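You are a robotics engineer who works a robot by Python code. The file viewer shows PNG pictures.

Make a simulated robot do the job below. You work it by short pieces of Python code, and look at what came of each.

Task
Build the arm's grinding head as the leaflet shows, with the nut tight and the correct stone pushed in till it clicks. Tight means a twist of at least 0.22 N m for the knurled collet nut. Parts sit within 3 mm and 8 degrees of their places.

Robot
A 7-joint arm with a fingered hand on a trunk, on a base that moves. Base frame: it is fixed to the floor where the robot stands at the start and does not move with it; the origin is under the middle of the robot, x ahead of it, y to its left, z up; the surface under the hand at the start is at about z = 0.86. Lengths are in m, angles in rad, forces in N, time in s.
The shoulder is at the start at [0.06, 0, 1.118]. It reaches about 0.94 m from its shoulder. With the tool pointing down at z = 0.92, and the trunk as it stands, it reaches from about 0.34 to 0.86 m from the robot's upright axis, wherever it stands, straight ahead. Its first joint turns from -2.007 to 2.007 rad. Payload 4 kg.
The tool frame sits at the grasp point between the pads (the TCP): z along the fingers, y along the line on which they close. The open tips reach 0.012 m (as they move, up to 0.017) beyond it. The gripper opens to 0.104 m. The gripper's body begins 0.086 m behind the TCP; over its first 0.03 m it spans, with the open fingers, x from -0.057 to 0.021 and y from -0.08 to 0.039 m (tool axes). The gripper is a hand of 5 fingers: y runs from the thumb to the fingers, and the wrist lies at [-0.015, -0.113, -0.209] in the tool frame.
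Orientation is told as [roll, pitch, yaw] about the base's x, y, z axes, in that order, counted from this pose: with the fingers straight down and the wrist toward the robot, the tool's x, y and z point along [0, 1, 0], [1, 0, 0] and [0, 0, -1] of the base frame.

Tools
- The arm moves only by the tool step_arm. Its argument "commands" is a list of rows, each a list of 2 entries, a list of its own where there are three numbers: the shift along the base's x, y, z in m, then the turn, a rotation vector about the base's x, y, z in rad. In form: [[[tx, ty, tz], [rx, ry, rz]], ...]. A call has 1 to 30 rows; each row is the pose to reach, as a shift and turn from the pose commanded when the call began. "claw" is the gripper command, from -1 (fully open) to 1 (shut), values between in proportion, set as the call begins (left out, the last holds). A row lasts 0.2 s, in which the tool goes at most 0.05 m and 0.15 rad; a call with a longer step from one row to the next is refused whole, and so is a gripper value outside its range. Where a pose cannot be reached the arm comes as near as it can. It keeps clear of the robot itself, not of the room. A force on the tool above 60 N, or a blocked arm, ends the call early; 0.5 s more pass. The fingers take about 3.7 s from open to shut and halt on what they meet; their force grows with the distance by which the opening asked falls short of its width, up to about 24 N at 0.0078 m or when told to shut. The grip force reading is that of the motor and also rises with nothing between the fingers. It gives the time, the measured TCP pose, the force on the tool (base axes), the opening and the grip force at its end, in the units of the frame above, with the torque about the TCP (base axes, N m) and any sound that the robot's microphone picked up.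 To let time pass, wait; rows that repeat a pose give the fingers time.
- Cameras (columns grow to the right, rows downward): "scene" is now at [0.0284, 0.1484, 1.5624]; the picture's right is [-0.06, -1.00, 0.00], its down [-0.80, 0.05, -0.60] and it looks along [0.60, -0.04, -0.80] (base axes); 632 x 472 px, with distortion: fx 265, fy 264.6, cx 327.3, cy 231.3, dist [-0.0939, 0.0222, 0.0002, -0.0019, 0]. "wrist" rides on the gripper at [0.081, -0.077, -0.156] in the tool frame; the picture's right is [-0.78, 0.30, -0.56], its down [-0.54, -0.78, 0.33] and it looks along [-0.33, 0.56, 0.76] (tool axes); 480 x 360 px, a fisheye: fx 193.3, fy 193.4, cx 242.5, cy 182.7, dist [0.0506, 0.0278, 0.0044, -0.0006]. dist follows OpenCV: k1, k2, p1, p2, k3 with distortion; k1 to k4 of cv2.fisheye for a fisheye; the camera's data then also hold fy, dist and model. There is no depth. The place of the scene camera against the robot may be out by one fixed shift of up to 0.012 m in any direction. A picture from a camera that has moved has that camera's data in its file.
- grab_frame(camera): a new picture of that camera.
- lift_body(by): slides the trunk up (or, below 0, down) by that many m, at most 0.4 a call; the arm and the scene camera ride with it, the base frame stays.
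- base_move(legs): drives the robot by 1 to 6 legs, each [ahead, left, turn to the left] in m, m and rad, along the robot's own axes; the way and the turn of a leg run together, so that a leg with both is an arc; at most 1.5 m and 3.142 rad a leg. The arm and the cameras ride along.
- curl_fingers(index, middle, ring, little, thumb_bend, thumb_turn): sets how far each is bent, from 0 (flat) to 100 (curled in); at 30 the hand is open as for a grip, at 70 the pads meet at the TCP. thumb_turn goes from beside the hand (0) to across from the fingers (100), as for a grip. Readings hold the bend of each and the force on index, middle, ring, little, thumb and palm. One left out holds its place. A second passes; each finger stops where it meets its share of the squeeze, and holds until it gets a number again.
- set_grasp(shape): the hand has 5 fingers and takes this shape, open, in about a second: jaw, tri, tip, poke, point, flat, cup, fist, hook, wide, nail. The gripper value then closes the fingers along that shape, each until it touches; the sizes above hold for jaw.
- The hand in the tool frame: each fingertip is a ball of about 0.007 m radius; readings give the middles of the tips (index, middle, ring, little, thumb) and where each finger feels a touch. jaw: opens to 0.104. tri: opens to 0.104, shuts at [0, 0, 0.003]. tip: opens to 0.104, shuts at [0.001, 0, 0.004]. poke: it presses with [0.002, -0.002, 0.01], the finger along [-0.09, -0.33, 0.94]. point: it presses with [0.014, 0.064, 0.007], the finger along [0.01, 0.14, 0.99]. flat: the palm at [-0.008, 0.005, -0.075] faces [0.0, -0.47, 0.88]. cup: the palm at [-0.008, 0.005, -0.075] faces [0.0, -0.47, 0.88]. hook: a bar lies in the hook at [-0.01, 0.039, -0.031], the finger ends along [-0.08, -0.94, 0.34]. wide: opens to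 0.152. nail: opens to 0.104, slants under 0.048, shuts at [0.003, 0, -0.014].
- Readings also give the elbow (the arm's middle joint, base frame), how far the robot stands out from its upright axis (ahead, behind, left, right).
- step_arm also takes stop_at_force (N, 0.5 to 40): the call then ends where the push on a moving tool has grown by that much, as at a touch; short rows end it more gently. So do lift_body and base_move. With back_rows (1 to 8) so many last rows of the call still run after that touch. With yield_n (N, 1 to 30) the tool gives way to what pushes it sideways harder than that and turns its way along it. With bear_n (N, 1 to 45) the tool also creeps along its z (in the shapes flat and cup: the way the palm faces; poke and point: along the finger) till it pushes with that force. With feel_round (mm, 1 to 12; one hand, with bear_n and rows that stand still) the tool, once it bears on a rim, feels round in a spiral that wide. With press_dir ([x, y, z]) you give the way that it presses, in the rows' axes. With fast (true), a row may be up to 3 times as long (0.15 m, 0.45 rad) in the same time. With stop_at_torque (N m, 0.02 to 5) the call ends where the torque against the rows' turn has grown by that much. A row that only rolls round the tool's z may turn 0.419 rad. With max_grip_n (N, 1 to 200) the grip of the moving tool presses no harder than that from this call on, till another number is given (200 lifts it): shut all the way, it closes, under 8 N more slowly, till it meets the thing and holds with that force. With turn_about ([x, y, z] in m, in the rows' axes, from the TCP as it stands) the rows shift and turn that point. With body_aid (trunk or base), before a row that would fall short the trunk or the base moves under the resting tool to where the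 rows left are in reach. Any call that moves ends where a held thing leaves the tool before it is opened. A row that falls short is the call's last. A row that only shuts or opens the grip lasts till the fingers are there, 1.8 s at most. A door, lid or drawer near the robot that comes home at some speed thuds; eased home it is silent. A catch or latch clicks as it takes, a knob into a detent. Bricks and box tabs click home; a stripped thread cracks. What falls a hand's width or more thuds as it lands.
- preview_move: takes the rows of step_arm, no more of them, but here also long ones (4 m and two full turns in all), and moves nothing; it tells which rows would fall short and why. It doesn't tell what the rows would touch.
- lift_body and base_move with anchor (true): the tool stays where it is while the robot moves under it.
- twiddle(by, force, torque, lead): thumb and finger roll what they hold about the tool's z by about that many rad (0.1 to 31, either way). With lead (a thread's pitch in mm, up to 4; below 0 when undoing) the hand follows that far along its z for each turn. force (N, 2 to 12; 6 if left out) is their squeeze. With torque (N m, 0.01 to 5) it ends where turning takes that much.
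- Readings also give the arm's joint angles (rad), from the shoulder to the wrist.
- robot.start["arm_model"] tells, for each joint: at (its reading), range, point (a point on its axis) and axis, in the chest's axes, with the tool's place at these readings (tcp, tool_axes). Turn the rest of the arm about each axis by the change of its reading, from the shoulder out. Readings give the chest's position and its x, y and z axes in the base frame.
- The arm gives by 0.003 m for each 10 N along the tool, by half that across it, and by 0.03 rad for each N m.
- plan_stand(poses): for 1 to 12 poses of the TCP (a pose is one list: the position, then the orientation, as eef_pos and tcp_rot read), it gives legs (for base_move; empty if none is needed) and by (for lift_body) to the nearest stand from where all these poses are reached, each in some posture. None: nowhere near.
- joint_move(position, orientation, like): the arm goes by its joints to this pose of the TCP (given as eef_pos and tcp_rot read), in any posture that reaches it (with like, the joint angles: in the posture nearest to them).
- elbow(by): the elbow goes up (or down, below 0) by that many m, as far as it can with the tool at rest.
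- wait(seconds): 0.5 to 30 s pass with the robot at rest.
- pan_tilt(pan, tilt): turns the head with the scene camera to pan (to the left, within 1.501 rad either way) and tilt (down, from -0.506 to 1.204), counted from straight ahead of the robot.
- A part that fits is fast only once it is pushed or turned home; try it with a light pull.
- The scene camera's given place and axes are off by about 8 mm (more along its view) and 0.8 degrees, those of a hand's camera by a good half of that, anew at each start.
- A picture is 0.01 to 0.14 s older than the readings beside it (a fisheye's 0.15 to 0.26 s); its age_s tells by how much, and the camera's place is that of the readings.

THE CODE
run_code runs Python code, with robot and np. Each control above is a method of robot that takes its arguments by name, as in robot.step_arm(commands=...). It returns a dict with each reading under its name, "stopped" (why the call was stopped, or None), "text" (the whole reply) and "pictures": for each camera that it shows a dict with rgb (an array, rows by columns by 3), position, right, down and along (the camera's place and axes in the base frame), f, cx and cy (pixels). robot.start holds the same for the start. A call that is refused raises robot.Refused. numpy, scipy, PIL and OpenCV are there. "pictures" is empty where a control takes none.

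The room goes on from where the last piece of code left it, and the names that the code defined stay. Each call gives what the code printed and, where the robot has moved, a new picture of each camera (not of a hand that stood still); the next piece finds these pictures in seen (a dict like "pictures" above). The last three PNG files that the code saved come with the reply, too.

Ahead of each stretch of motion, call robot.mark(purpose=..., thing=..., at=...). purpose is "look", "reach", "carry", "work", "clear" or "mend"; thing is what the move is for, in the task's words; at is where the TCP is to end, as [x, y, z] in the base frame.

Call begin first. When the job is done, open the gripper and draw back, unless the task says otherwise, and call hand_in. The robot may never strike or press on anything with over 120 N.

Request:
begin()

```text
The code runs in /workdir/runs/start0.
clock: 0.0
eef_pos: [0.4781, 0.0429, 1.1828]
tcp_rot: [0.0, -0.001, 0.0]
wrist_force: [-0.5, -0.2, 0.7]
wrist_torque: [0.0, -0.01, -0.01]
finger_gap: 0.1036
grasp_force: 0.1
shape: jaw
bend: [30.0, 30.0, 30.0, 30.0, 30.0, 97.0]
finger forces: [0.1, 0.0, 0.0, 0.0, 0.0, 0.0]
fingertips: [[0.0063, 0.0583, 0.0037], [-0.0118, 0.059, 0.0031], [-0.0285, 0.059, 0.0005], [-0.0429, 0.0567, -0.0196], [0.0003, -0.059, 0.0021]]
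joint angles: [-0.065, -0.105, 0.023, 1.89, -0.077, 0.714, 0.129]
elbow: [0.0204, -0.0032, 1.4658]
trunk travel left (down, up): [-0.698, 0.292]
robot x, y, heading: [0.0015, 0.0013, -0.0]
stands out: [0.554, 0.276, 0.276, 0.276]
chest position: [0.001, 0.0005, 1.1182]
chest axes: [[1.0, 0.0, -0.0006], [0.0, 1.0, -0.0007], [0.0006, 0.0007, 1.0]]
head pan, tilt: [-0.063, 0.927]
at 0 s; pictures: scene, wrist
```

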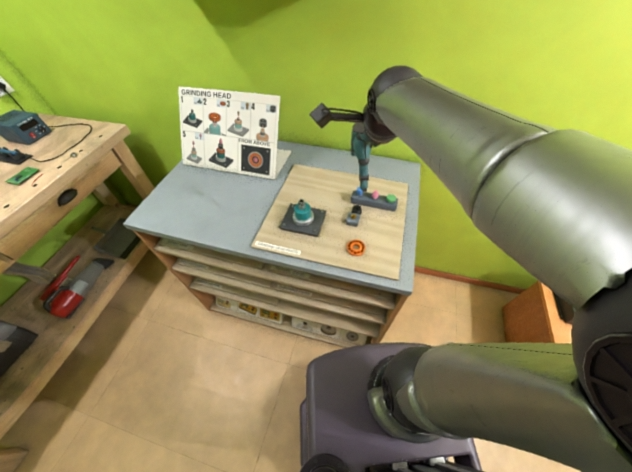

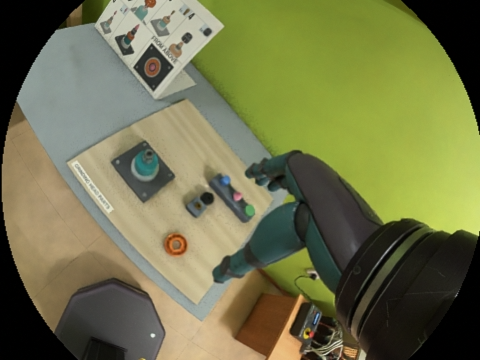

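```python
from PIL import Image
import cv2, os
print(os.getcwd())
print(robot.start.keys())
for k,v in robot.start['pictures'].items():
    print(k, {kk:(vv if kk!='rgb' else vv.shape) for kk,vv in v.items()})
print(robot.start['arm_model'])
def crop(p, box, s, name):
    im = Image.fromarray(p['rgb'] if isinstance(p,dict) else p).crop(box)
    im = im.resize((im.width*s, im.height*s), Image.BICUBIC); im.save(name)
P=robot.start['pictures']
crop(P['scene'],(170,78,300,188),8,'a.png')
crop(P['scene'],(260,160,420,280),7,'b.png')
crop(P['wrist'],(80,0,280,270),4,'c.png')
```

```text
/workdir/runs/start0
dict_keys(['stopped', 'text', 'clock', 'eef_pos', 'tcp_rot', 'wrist_force', 'wrist_torque', 'finger_gap', 'grasp_force', 'shape', 'bend', 'finger forces', 'fingertips', 'joint angles', 'elbow', 'trunk travel left (down, up)', 'robot x, y, heading', 'stands out', 'chest position', 'chest axes', 'head pan, tilt', 'pictures', 'arm_model'])
scene {'position': array([0.0284, 0.1484, 1.5624]), 'right': array([-6.29e-02, -9.98e-01,  7.00e-04]), 'down': array([-0.7987,  0.0499, -0.5997]), 'along': array([ 0.5984, -0.0383, -0.8003]), 'f': 265.0, 'cx': 327.3, 'cy': 231.3, 'fy': 264.6, 'dist': array([-0.0939,  0.0222,  0.0002, -0.0019,  0.    ]), 'model': 'radial', 'age_s': 0.05, 'rgb': (472, 632, 3)}
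wrist {'position': array([0.4025, 0.1264, 1.3391]), 'right': array([ 0.2963, -0.776 ,  0.5569]), 'down': array([-0.7768, -0.535 , -0.3321]), 'along': array([ 0.5556, -0.3342, -0.7614]), 'f': 193.3, 'cx': 242.5, 'cy': 182.7, 'fy': 193.4, 'dist': array([ 0.0506,  0.0278,  0.0044, -0.0006]), 'model': 'fisheye', 'age_s': 0.209, 'rgb': (360, 480, 3)}
{'at': [-0.0651, -0.10489, 0.02217, 1.89037, -0.07714, 0.71367, 0.1295], 'range': [[-1.95477, 1.95477], [-0.31416, 2.70526], [-2.56563, 2.56563], [0.03491, 2.6529], [-2.86234, 2.86234], [-2.00713, 2.00713], [-3.00197, 3.00197]], 'point': [[0.0593, -0.0007, -0.0998], [0.0593, -0.0008, 0.0002], [0.0482, -0.0016, 0.1046], [0.0225, -0.0034, 0.3482], [0.1315, 0.0061, 0.3244], [0.3632, 0.0262, 0.2739], [0.4054, 0.0263, 0.218]], 'axis': [[0.0006, 0.0007, -1.0], [-0.065, 0.9979, 0.0007], [-0.1051, -0.0075, 0.9944], [-0.087, 0.9962, -0.0017], [0.9735, 0.0847, -0.2124], [-0.1031, 0.9917, -0.077], [0.6024, 0.0006, -0.7982]], 'slides': [False, False, False, False, False, False, False], 'tcp': [0.4768, 0.0414, 0.0647], 'tool_axes': [[0.0, 1.0, 0.0008], [1.0, 0.0, 0.0007], [0.0007, 0.0008, -1.0]]}
at 0 s; pictures: a.png, b.png, c.png
```

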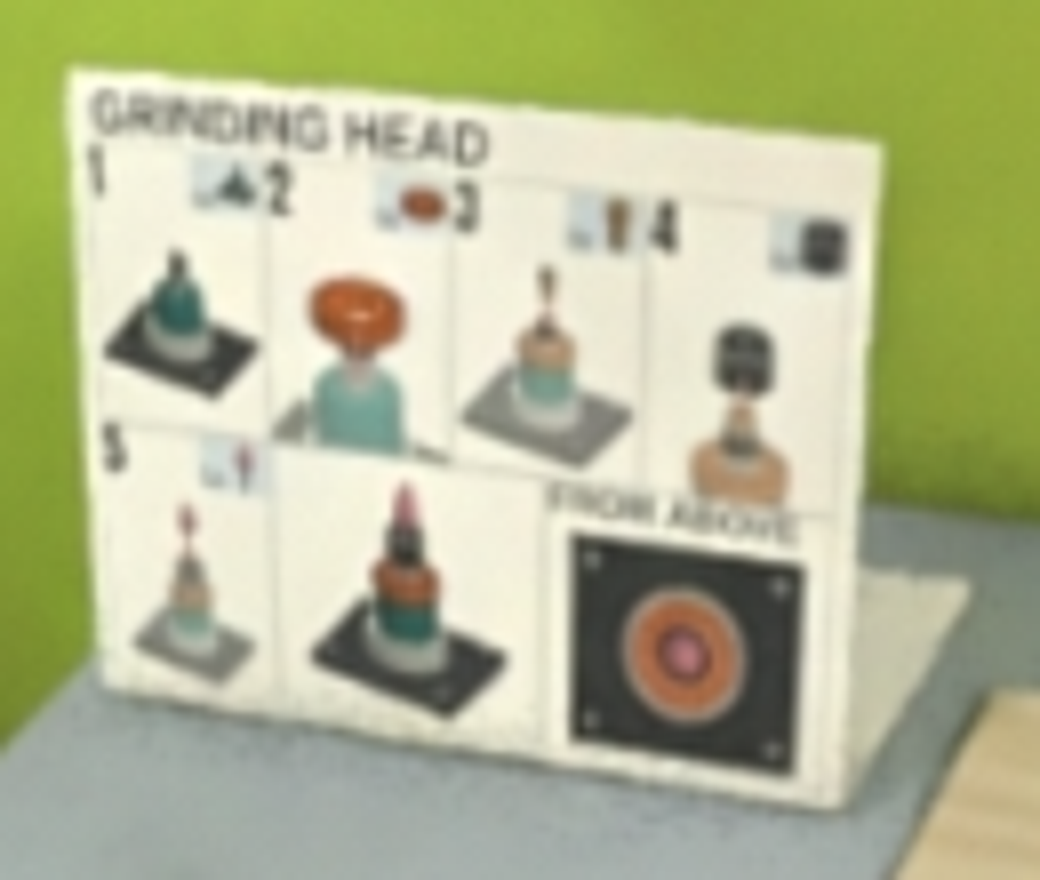

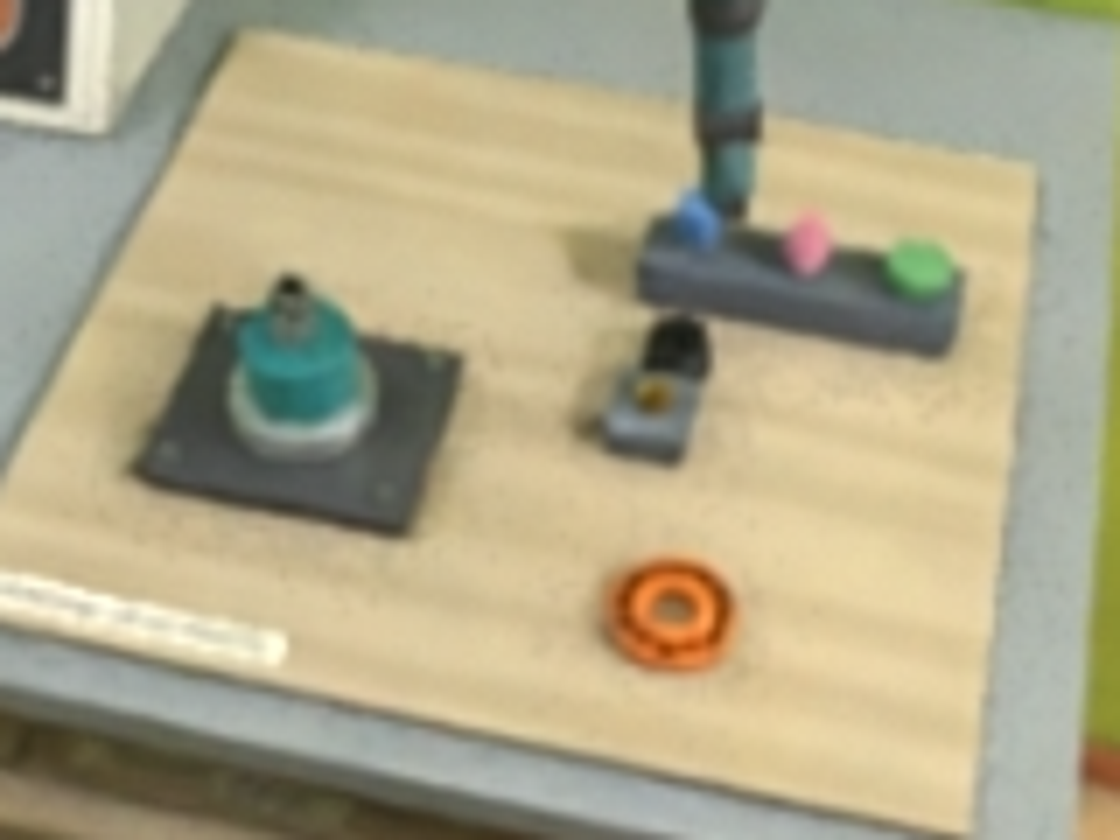

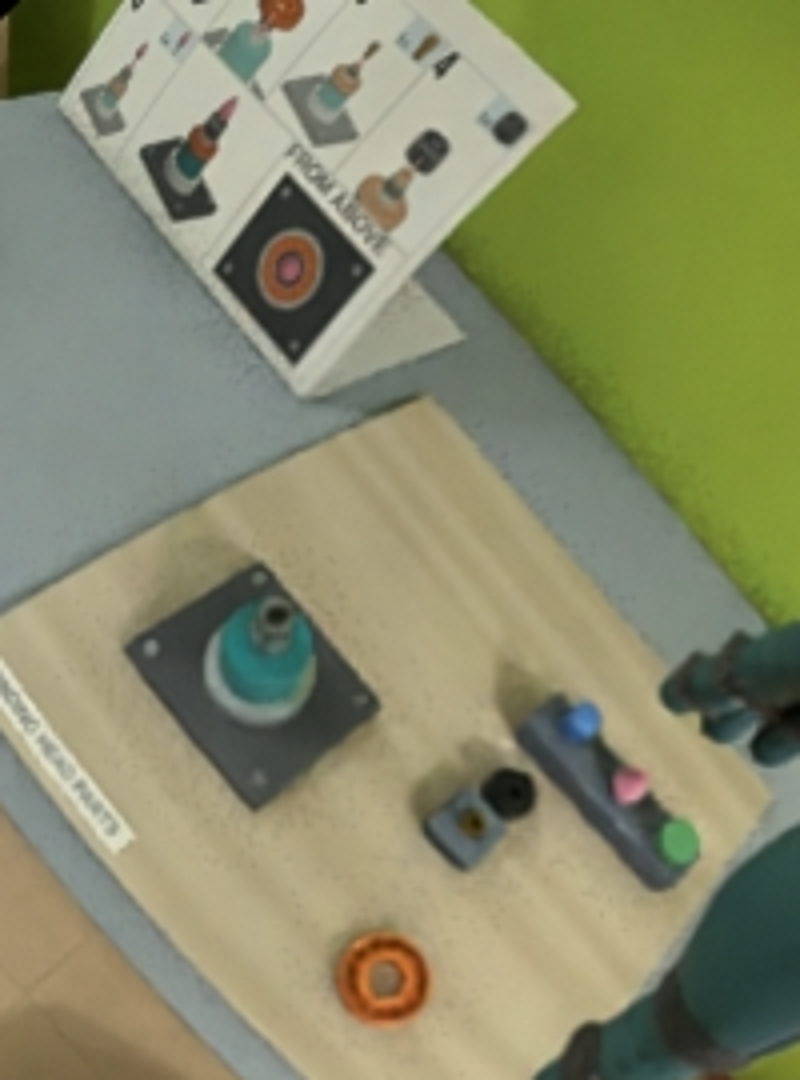

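```python
def grab(cam,n=1):
    ims=[]
    for i in range(n):
        r=robot.grab_frame(camera=cam); p=r['pictures'][cam]; ims.append(p['rgb'].astype(np.float32))
    p=dict(p); p['f32']=np.mean(ims,0); p['rgb']=np.clip(p['f32']+.5,0,255).astype(np.uint8); return p
def Kof(p): return np.array([[p['f'],0,p['cx']],[0,p['fy'],p['cy']],[0,0,1.]])
def Rof(p): return np.stack([p['right'],p['down'],p['along']],1)
def ray(p,u,v):
    pt=np.array([[[u,v]]],np.float64)
    if p['model']=='fisheye': x=cv2.fisheye.undistortPoints(pt,Kof(p),np.array(p['dist'],float))[0,0]
    else: x=cv2.undistortPoints(pt,Kof(p),np.array(p['dist'],float))[0,0]
    d=Rof(p)@np.array([x[0],x[1],1]); return d/np.linalg.norm(d)
def proj(p,X):
    X=np.atleast_2d(np.array(X,float)); c=(X-p['position'])@Rof(p)
    if p['model']=='fisheye':
        r=np.hypot(c[:,0],c[:,1]); th=np.arctan2(r,c[:,2]); k=p['dist']
        td=th*(1+k[0]*th**2+k[1]*th**4+k[2]*th**6+k[3]*th**8); s=td/np.maximum(r,1e-12)
        return np.stack([p['f']*c[:,0]*s+p['cx'],p['fy']*c[:,1]*s+p['cy']],1)
    return cv2.projectPoints(c,np.zeros(3),np.zeros(3),Kof(p),np.array(p['dist'],float))[0][:,0]
def onz(p,u,v,z):
    d=ray(p,u,v); return p['position']+d*(z-p['position'][2])/d[2]
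def tri(obs):
    A=np.zeros((3,3));b=np.zeros(3)
    for p,u,v in obs:
        d=ray(p,u,v);M=np.eye(3)-np.outer(d,d);A+=M;b+=M@p['position']
    X=np.linalg.solve(A,b); return X,[np.round(proj(p,X)[0]-[u,v],2) for p,u,v in obs]
def crop(p, box, s, name, grid=10, marks=None, gamma=1.0):
    from PIL import ImageDraw
    a=p['f32'] if 'f32' in p else p['rgb'].astype(np.float32)
    a=a[box[1]:box[3],box[0]:box[2]]
    a=cv2.resize(a,None,fx=s,fy=s,interpolation=cv2.INTER_CUBIC)
    a=255*(np.clip(a,0,255)/255)**gamma
    im=Image.fromarray(a.astype(np.uint8)); d=ImageDraw.Draw(im)
    if grid:
        for u in range((box[0]//grid+1)*grid,box[2],grid):
            x=(u-box[0]+.5)*s; d.line([x,0,x,8],fill=(255,0,0)); d.text((x+2,8),str(u),fill=(255,0,0))
        for v in range((box[1]//grid+1)*grid,box[3],grid):
            y=(v-box[1]+.5)*s; d.line([0,y,8,y],fill=(255,0,0)); d.text((10,y-5),str(v),fill=(255,0,0))
    if marks is not None:
        for u,v in marks:
            x=(u-box[0]+.5)*s;y=(v-box[1]+.5)*s; d.ellipse([x-1,y-1,x+1,y+1],fill=(255,0,255))
    im.save(name)
np.set_printoptions(precision=4,suppress=True)
S0=grab('scene',12); W0=grab('wrist',12)
crop(S0,(175,82,285,182),10,'a.png')
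crop(S0,(270,180,410,265),9,'b.png')
crop(W0,(100,130,270,265),7,'c.png')
```

```text
at 0 s; pictures: a.png, b.png, c.png
```

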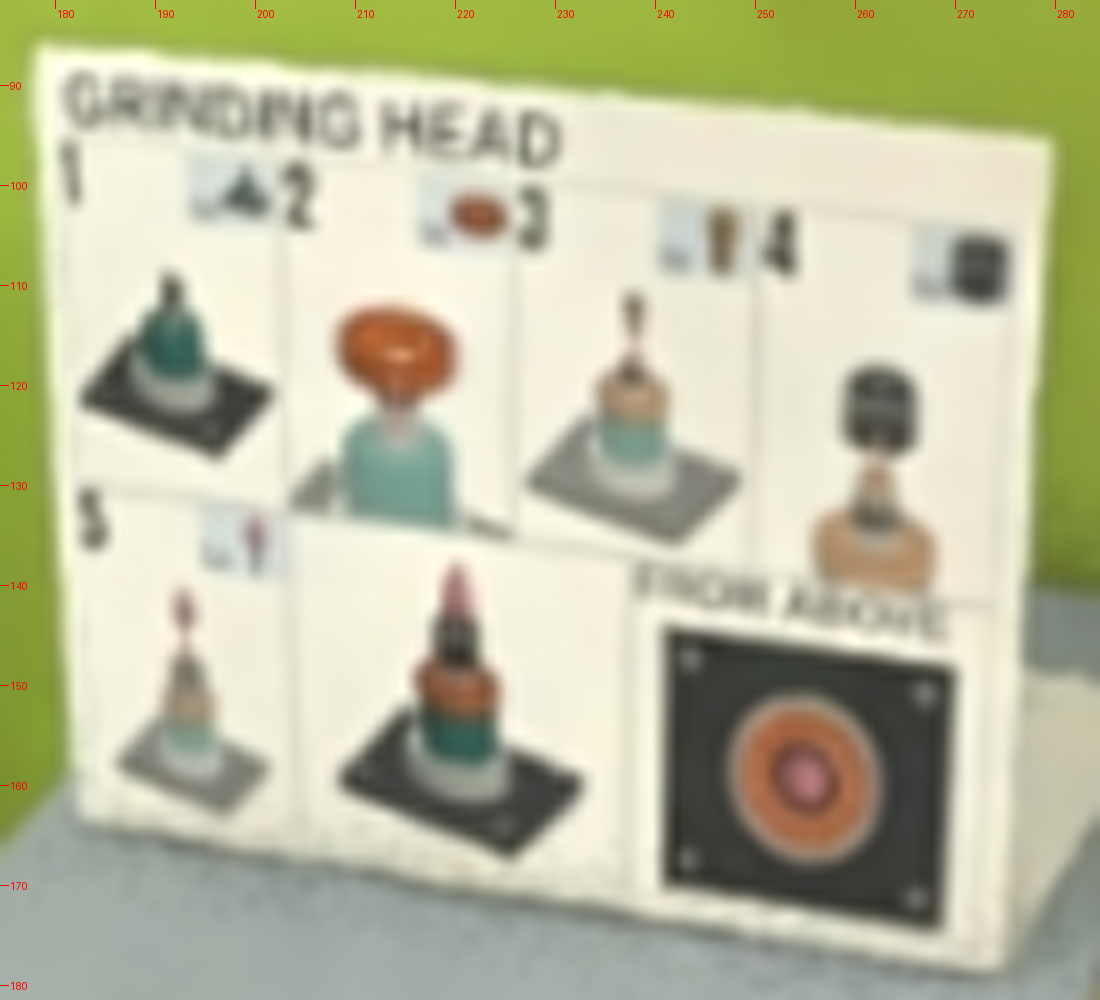

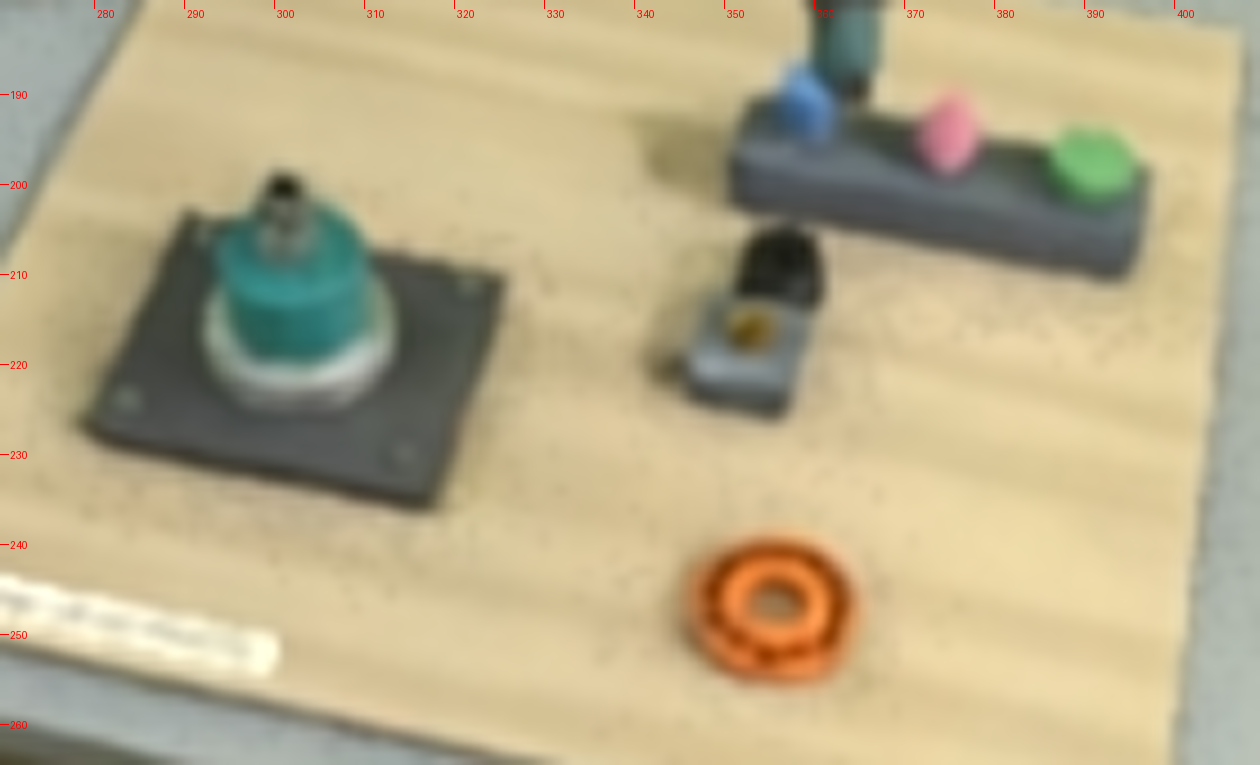

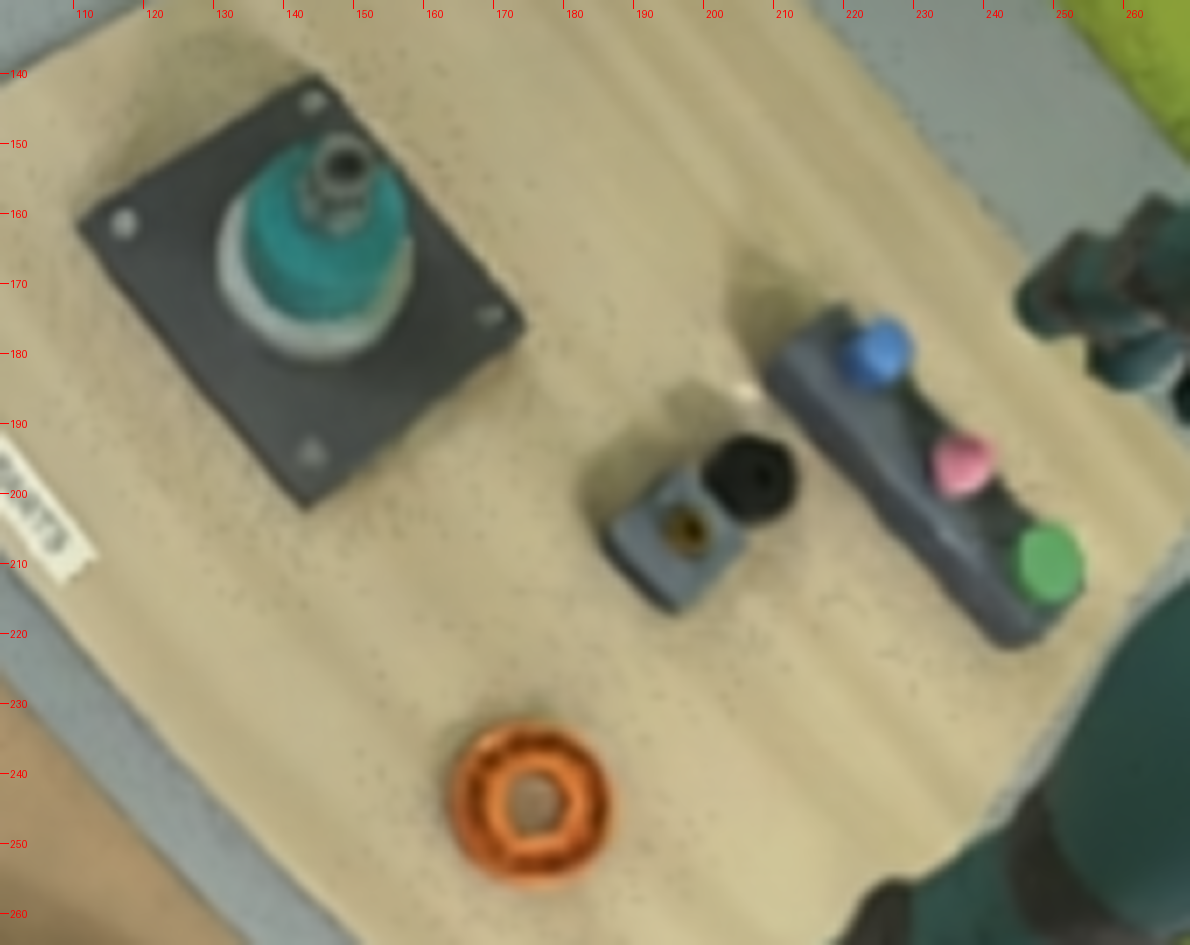

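```python
def sp(x,y): return (270+x/9-.5,180+y/9-.5)
def wp(x,y): return (100+x/7-.5,130+y/7-.5)
pts={'spindle top':(sp(284,188),wp(345,165)),
'scr FL':(sp(127,399),wp(123,223)),'scr FR':(sp(403,453),wp(311,453)),'scr BR':(sp(468,285),wp(489,315)),'scr BL':(sp(205,234),wp(314,100)),
'ring':(sp(775,597),wp(535,805)),'collet':(sp(752,326),wp(690,530)),'nut':(sp(783,252),wp(760,477)),
'pink':(sp(950,137),wp(963,465)),'green':(sp(1094,160),wp(1052,561)),'blue':(sp(805,100),wp(882,350))}
for k,(a,b) in pts.items():
    X,e=tri([(S0,*a),(W0,*b)]); print(k,X,e, onz(W0,*b,0.87))
crop(W0,(90,0,230,105),9,'a.png')
crop(W0,(160,228,192,260),28,'b.png')
crop(S0,(340,232,372,262),28,'c.png')
```

```text
spindle top [0.6067 0.1908 0.9561] [array([1. , 0.3]), array([-0.96, -1.14])] [0.6513 0.2014 0.87  ]
scr FL [0.5836 0.2556 0.8714] [array([0.93, 0.36]), array([-0.78, -1.06])] [0.583  0.2527 0.87  ]
scr FR [0.5477 0.1542 0.8787] [array([0.98, 0.09]), array([-1.05, -0.82])] [0.5501 0.1516 0.87  ]
scr BR [0.6299 0.1271 0.875 ] [array([0.84, 0.03]), array([-0.89, -0.64])] [0.6321 0.1242 0.87  ]
scr BL [0.6706 0.2297 0.8654] [array([0.63, 0.25]), array([-0.49, -0.7 ])] [0.667  0.2265 0.87  ]
ring [0.4807 0.0289 0.8751] [array([ 0.64, -0.14]), array([-0.81, -0.31])] [0.4818 0.0257 0.87  ]
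collet [0.5928 0.0241 0.8882] [array([ 0.65, -0.18]), array([-0.84, -0.28])] [0.601  0.0176 0.87  ]
nut [0.6234 0.0096 0.894 ] [array([ 0.46, -0.16]), array([-0.62, -0.17])] [0.6359 0.0015 0.87  ]
pink [ 0.6686 -0.0604  0.9065] [array([ 0.45, -0.3 ]), array([-0.69, -0.02])] [ 0.6923 -0.0783  0.87  ]
green [ 0.6539 -0.1138  0.9056] [array([ 0.3 , -0.24]), array([-0.48,  0.03])] [ 0.6755 -0.1351  0.87  ]
blue [ 0.692  -0.0083  0.907 ] [array([ 0.81, -0.43]), array([-1.16, -0.17])] [ 0.7186 -0.0233  0.87  ]
at 0 s; pictures: a.png, b.png, c.png
```

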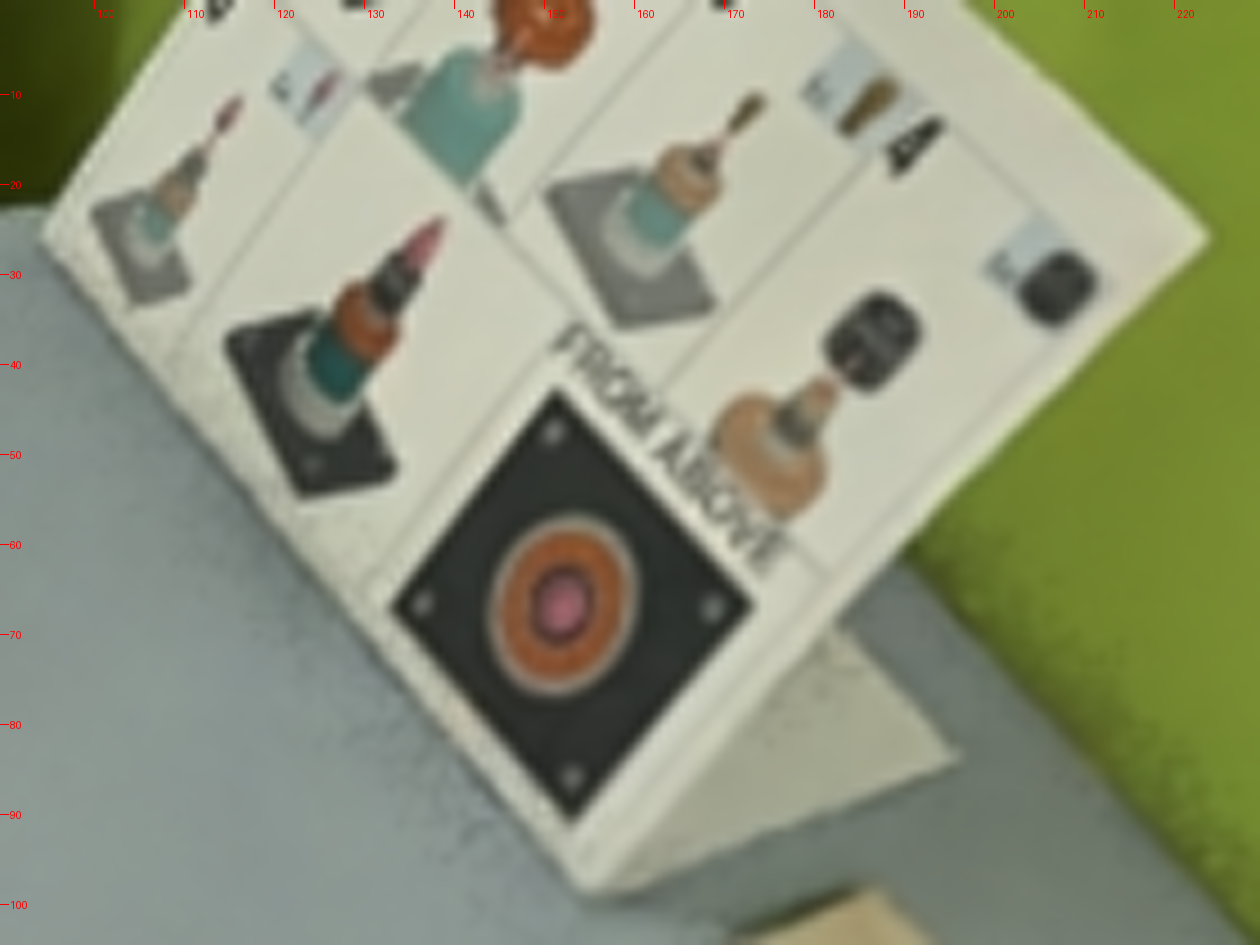

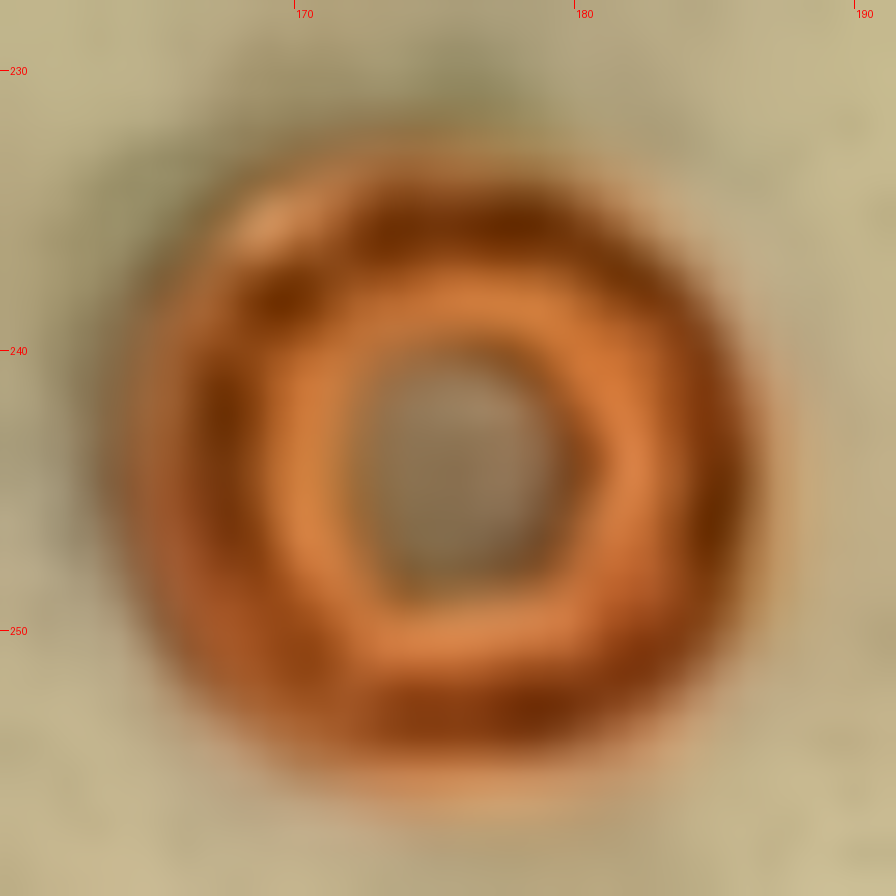

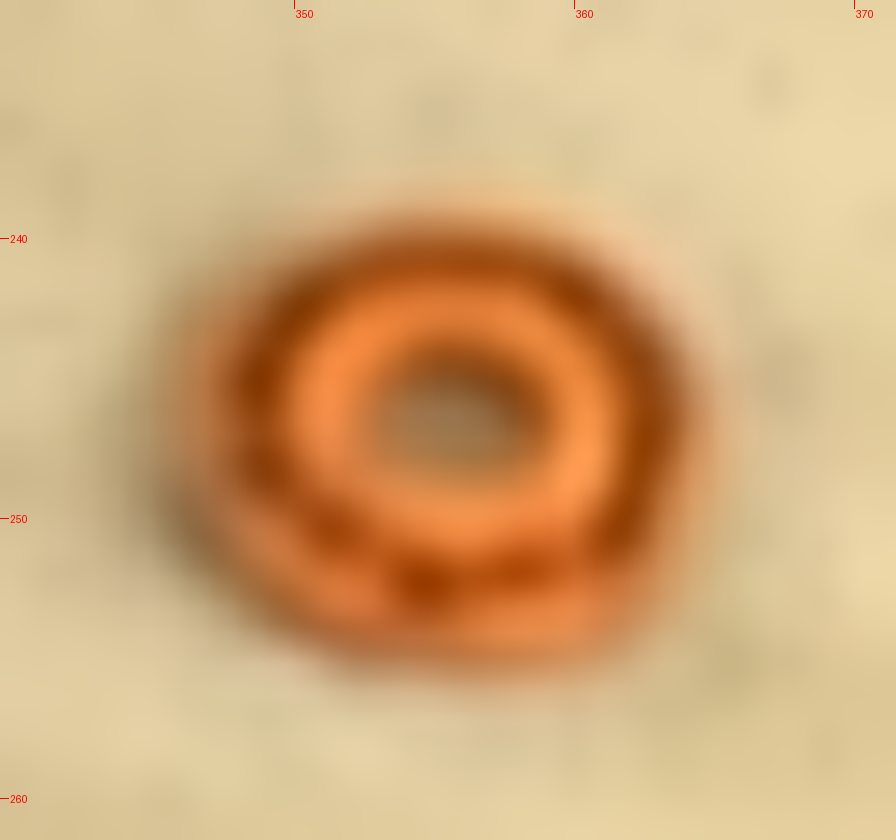

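```python
from scipy.spatial.transform import Rotation as Ro
R0=np.array([[0,1,0],[1,0,0],[0,0,-1.]]).T
def Rt(rpy): return Ro.from_euler('xyz',rpy).as_matrix()@R0
last=robot.start
cmd={'p':np.array(last['eef_pos']),'R':Ro.from_euler('xyz',last['tcp_rot'])}
LOG=[]
def show(r,keys=('clock','eef_pos','tcp_rot','wrist_force','wrist_torque','finger_gap','grasp_force','finger forces','fingertips','joint angles')):
    print('stopped:',r['stopped']); 
    for k in keys: print(' ',k,r.get(k))
def sync(r=None):
    r=r or last
    cmd['p']=np.array(r['eef_pos']); cmd['R']=Ro.from_euler('xyz',r['tcp_rot'])
def mkrows(way,v=0.035,w=0.11,nmin=2,ease=True):
    # way: list of (pos, rpy); smooth timing along the polyline
    P=[cmd['p']]+[np.array(p,float) for p,_ in way]; Q=[cmd['R']]+[Ro.from_euler('xyz',r) for _,r in way]
    L=[max(np.linalg.norm(P[i+1]-P[i])/v,(Q[i+1]*Q[i].inv()).magnitude()/w,1e-6) for i in range(len(way))]
    T=np.concatenate([[0],np.cumsum(L)]); n=max(nmin,int(np.ceil(T[-1]+(1.2 if ease else 0))))
    wts=np.ones(n)
    if ease and n>2: wts[0]=wts[-1]=0.45
    s=np.cumsum(wts)/wts.sum()*T[-1]; rows=[]
    for t in s:
        i=min(np.searchsorted(T,t-1e-9)-1,len(L)-1); i=max(i,0); a=(t-T[i])/L[i]
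        p=P[i]+(P[i+1]-P[i])*a; q=Ro.from_rotvec((Q[i+1]*Q[i].inv()).as_rotvec()*a)*Q[i]
        rows.append([(p-cmd['p']).tolist(),(q*cmd['R'].inv()).as_rotvec().tolist()])
    return rows,P[-1],Q[-1]
def go(way,v=0.035,w=0.11,nmin=2,hold=0,ease=True,**kw):
    global last
    rows,p,q=mkrows(way,v,w,nmin,ease); rows+= [rows[-1]]*hold
    r=robot.step_arm(commands=rows,**kw); last=r; LOG.append(r)
    if r['stopped'] or 'bear_n' in kw or 'yield_n' in kw: sync(r)
    else: cmd['p']=p; cmd['R']=q
    return r
VIEWS={}
def look(name,n=8):
    p=grab('wrist',n); p['tcp']=np.array(last['eef_pos']); p['rpy']=np.array(last['tcp_rot']); p['tips']=np.array(last['fingertips']); VIEWS[name]=p; return p
W0['tcp']=np.array(last['eef_pos']);W0['rpy']=np.array(last['tcp_rot']);W0['tips']=np.array(last['fingertips']);VIEWS['w0']=W0
robot.mark(purpose='reach',thing='orange ring',at=[0.481,0.028,0.872])
last=robot.set_grasp(shape='tri'); print(last['text'])
r=go([([0.481,0.029,0.95],[0,0,0])],v=0.042,claw=-0.65); print(r['text'])
W1=look('w1')
crop(W1,(0,0,480,360),3,'a.png',grid=20)
```

```text
clock: 0.9
eef_pos: [0.4777, 0.0428, 1.1824]
tcp_rot: [-0.001, 0.001, 0.0]
wrist_force: [-0.1, -0.4, 0.8]
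wrist_torque: [0.01, -0.02, 0.02]
finger_gap: 0.1022
grasp_force: 0.0
shape: tri
bend: [31.0, 30.0, 92.0, 92.0, 30.0, 97.0]
finger forces: [0.0, 0.1, 0.0, 0.0, 0.0, 0.1]
fingertips: [[0.0081, 0.0577, 0.0034], [-0.0088, 0.0585, 0.0033], [-0.0256, -0.0082, -0.0502], [-0.0363, -0.01, -0.055], [0.0003, -0.059, 0.0021]]
joint angles: [-0.065, -0.105, 0.023, 1.892, -0.079, 0.714, 0.131]
elbow: [0.0204, -0.0032, 1.4658]
trunk travel left (down, up): [-0.698, 0.292]
robot x, y, heading: [0.0015, 0.0013, -0.0]
stands out: [0.554, 0.276, 0.276, 0.276]
chest position: [0.001, 0.0005, 1.1182]
chest axes: [[1.0, 0.0, -0.0006], [0.0, 1.0, -0.0007], [0.0006, 0.0007, 1.0]]
head pan, tilt: [-0.063, 0.927]
clock: 3.6
eef_pos: [0.4793, 0.0299, 0.9507]
tcp_rot: [-0.001, 0.001, 0.0]
wrist_force: [-1.1, 0.7, 1.0]
wrist_torque: [0.0, -0.01, 0.01]
finger_gap: 0.0862
grasp_force: 0.0
shape: tri
bend: [37.0, 37.0, 95.0, 96.0, 38.0, 98.0]
finger forces: [0.0, 0.1, 0.0, 0.0, 0.0, 0.0]
fingertips: [[0.0085, 0.0499, 0.0041], [-0.009, 0.0498, 0.0039], [-0.0247, -0.0067, -0.0541], [-0.0366, -0.0082, -0.062], [-0.0009, -0.0513, 0.0031]]
joint angles: [-0.178, 0.321, -0.145, 2.231, -0.236, -0.052, 0.295]
elbow: [0.1677, 0.0222, 1.4505]
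joints allow a turn about the tool's z of: [0.0, 0.0]
trunk travel left (down, up): [-0.698, 0.292]
robot x, y, heading: [0.0015, 0.0013, -0.0]
stands out: [0.553, 0.276, 0.276, 0.276]
chest position: [0.0015, 0.0005, 1.1182]
chest axes: [[1.0, 0.0, -0.0011], [0.0, 1.0, -0.0007], [0.0011, 0.0007, 1.0]]
head pan, tilt: [-0.063, 0.927]
at 4 s; pictures: scene, wrist, a.png
```

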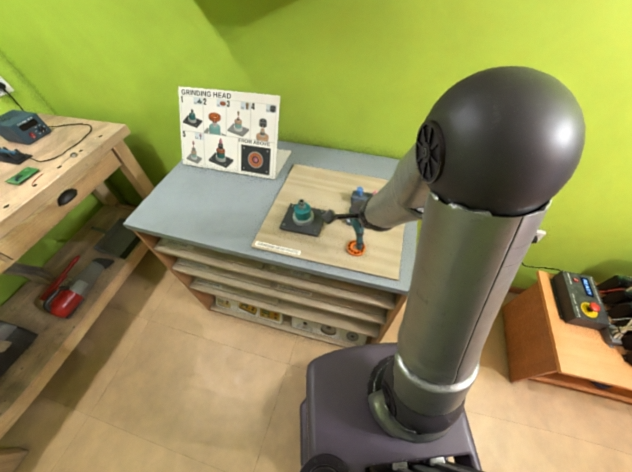

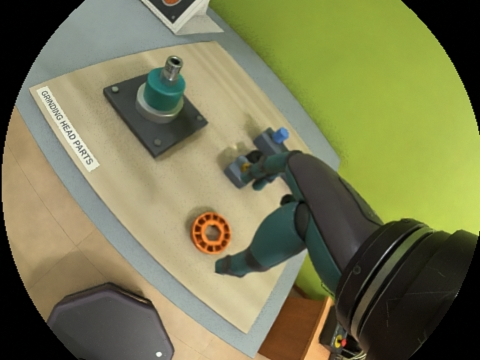

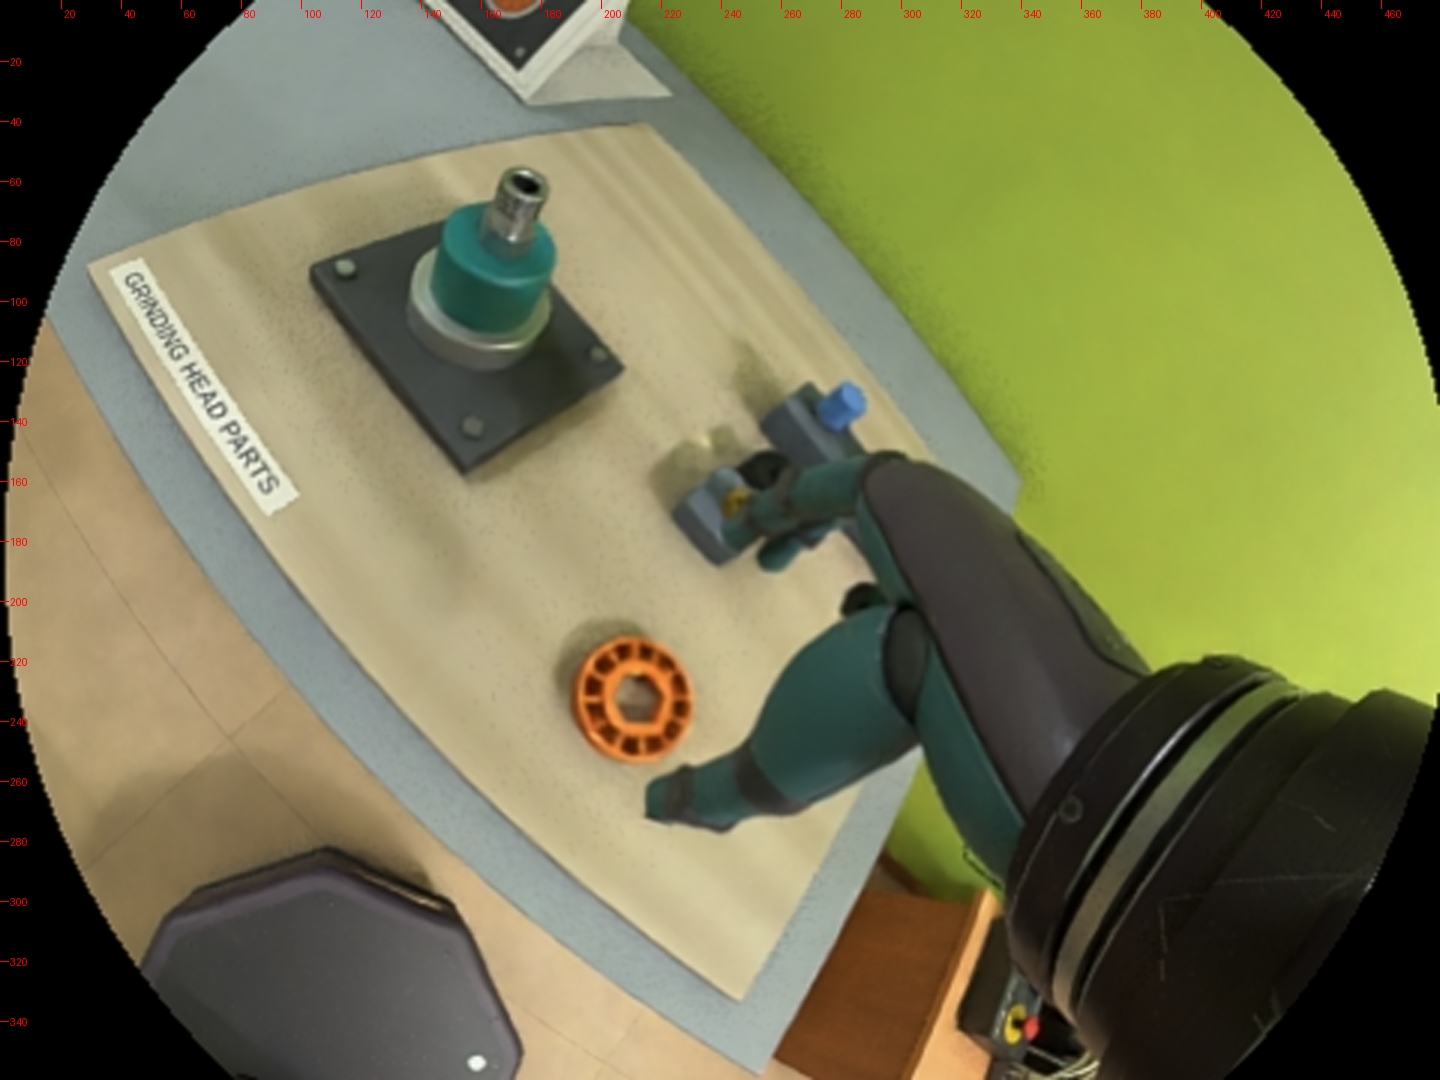

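```python
W1=look('w1',20)
crop(W1,(186,208,236,258),20,'a.png',grid=5)
crop(W1,(150,50,195,95),22,'b.png',grid=5)
crop(W1,(95,45,215,165),9,'c.png',grid=10)
for p in (W0,W1):
    R=Rt(p['rpy']); print(R.T@(p['position']-p['tcp']), (R.T@Rof(p)).T)
```

```text
[ 0.0835 -0.0754 -0.1564] [[-0.776   0.2969 -0.5566]
 [-0.535  -0.7771  0.3313]
 [-0.3342  0.5548  0.762 ]]
[ 0.0827 -0.077  -0.156 ] [[-0.7751  0.296  -0.5582]
 [-0.536  -0.7759  0.3326]
 [-0.3346  0.557   0.7601]]
at 4 s; pictures: a.png, b.png, c.png
```

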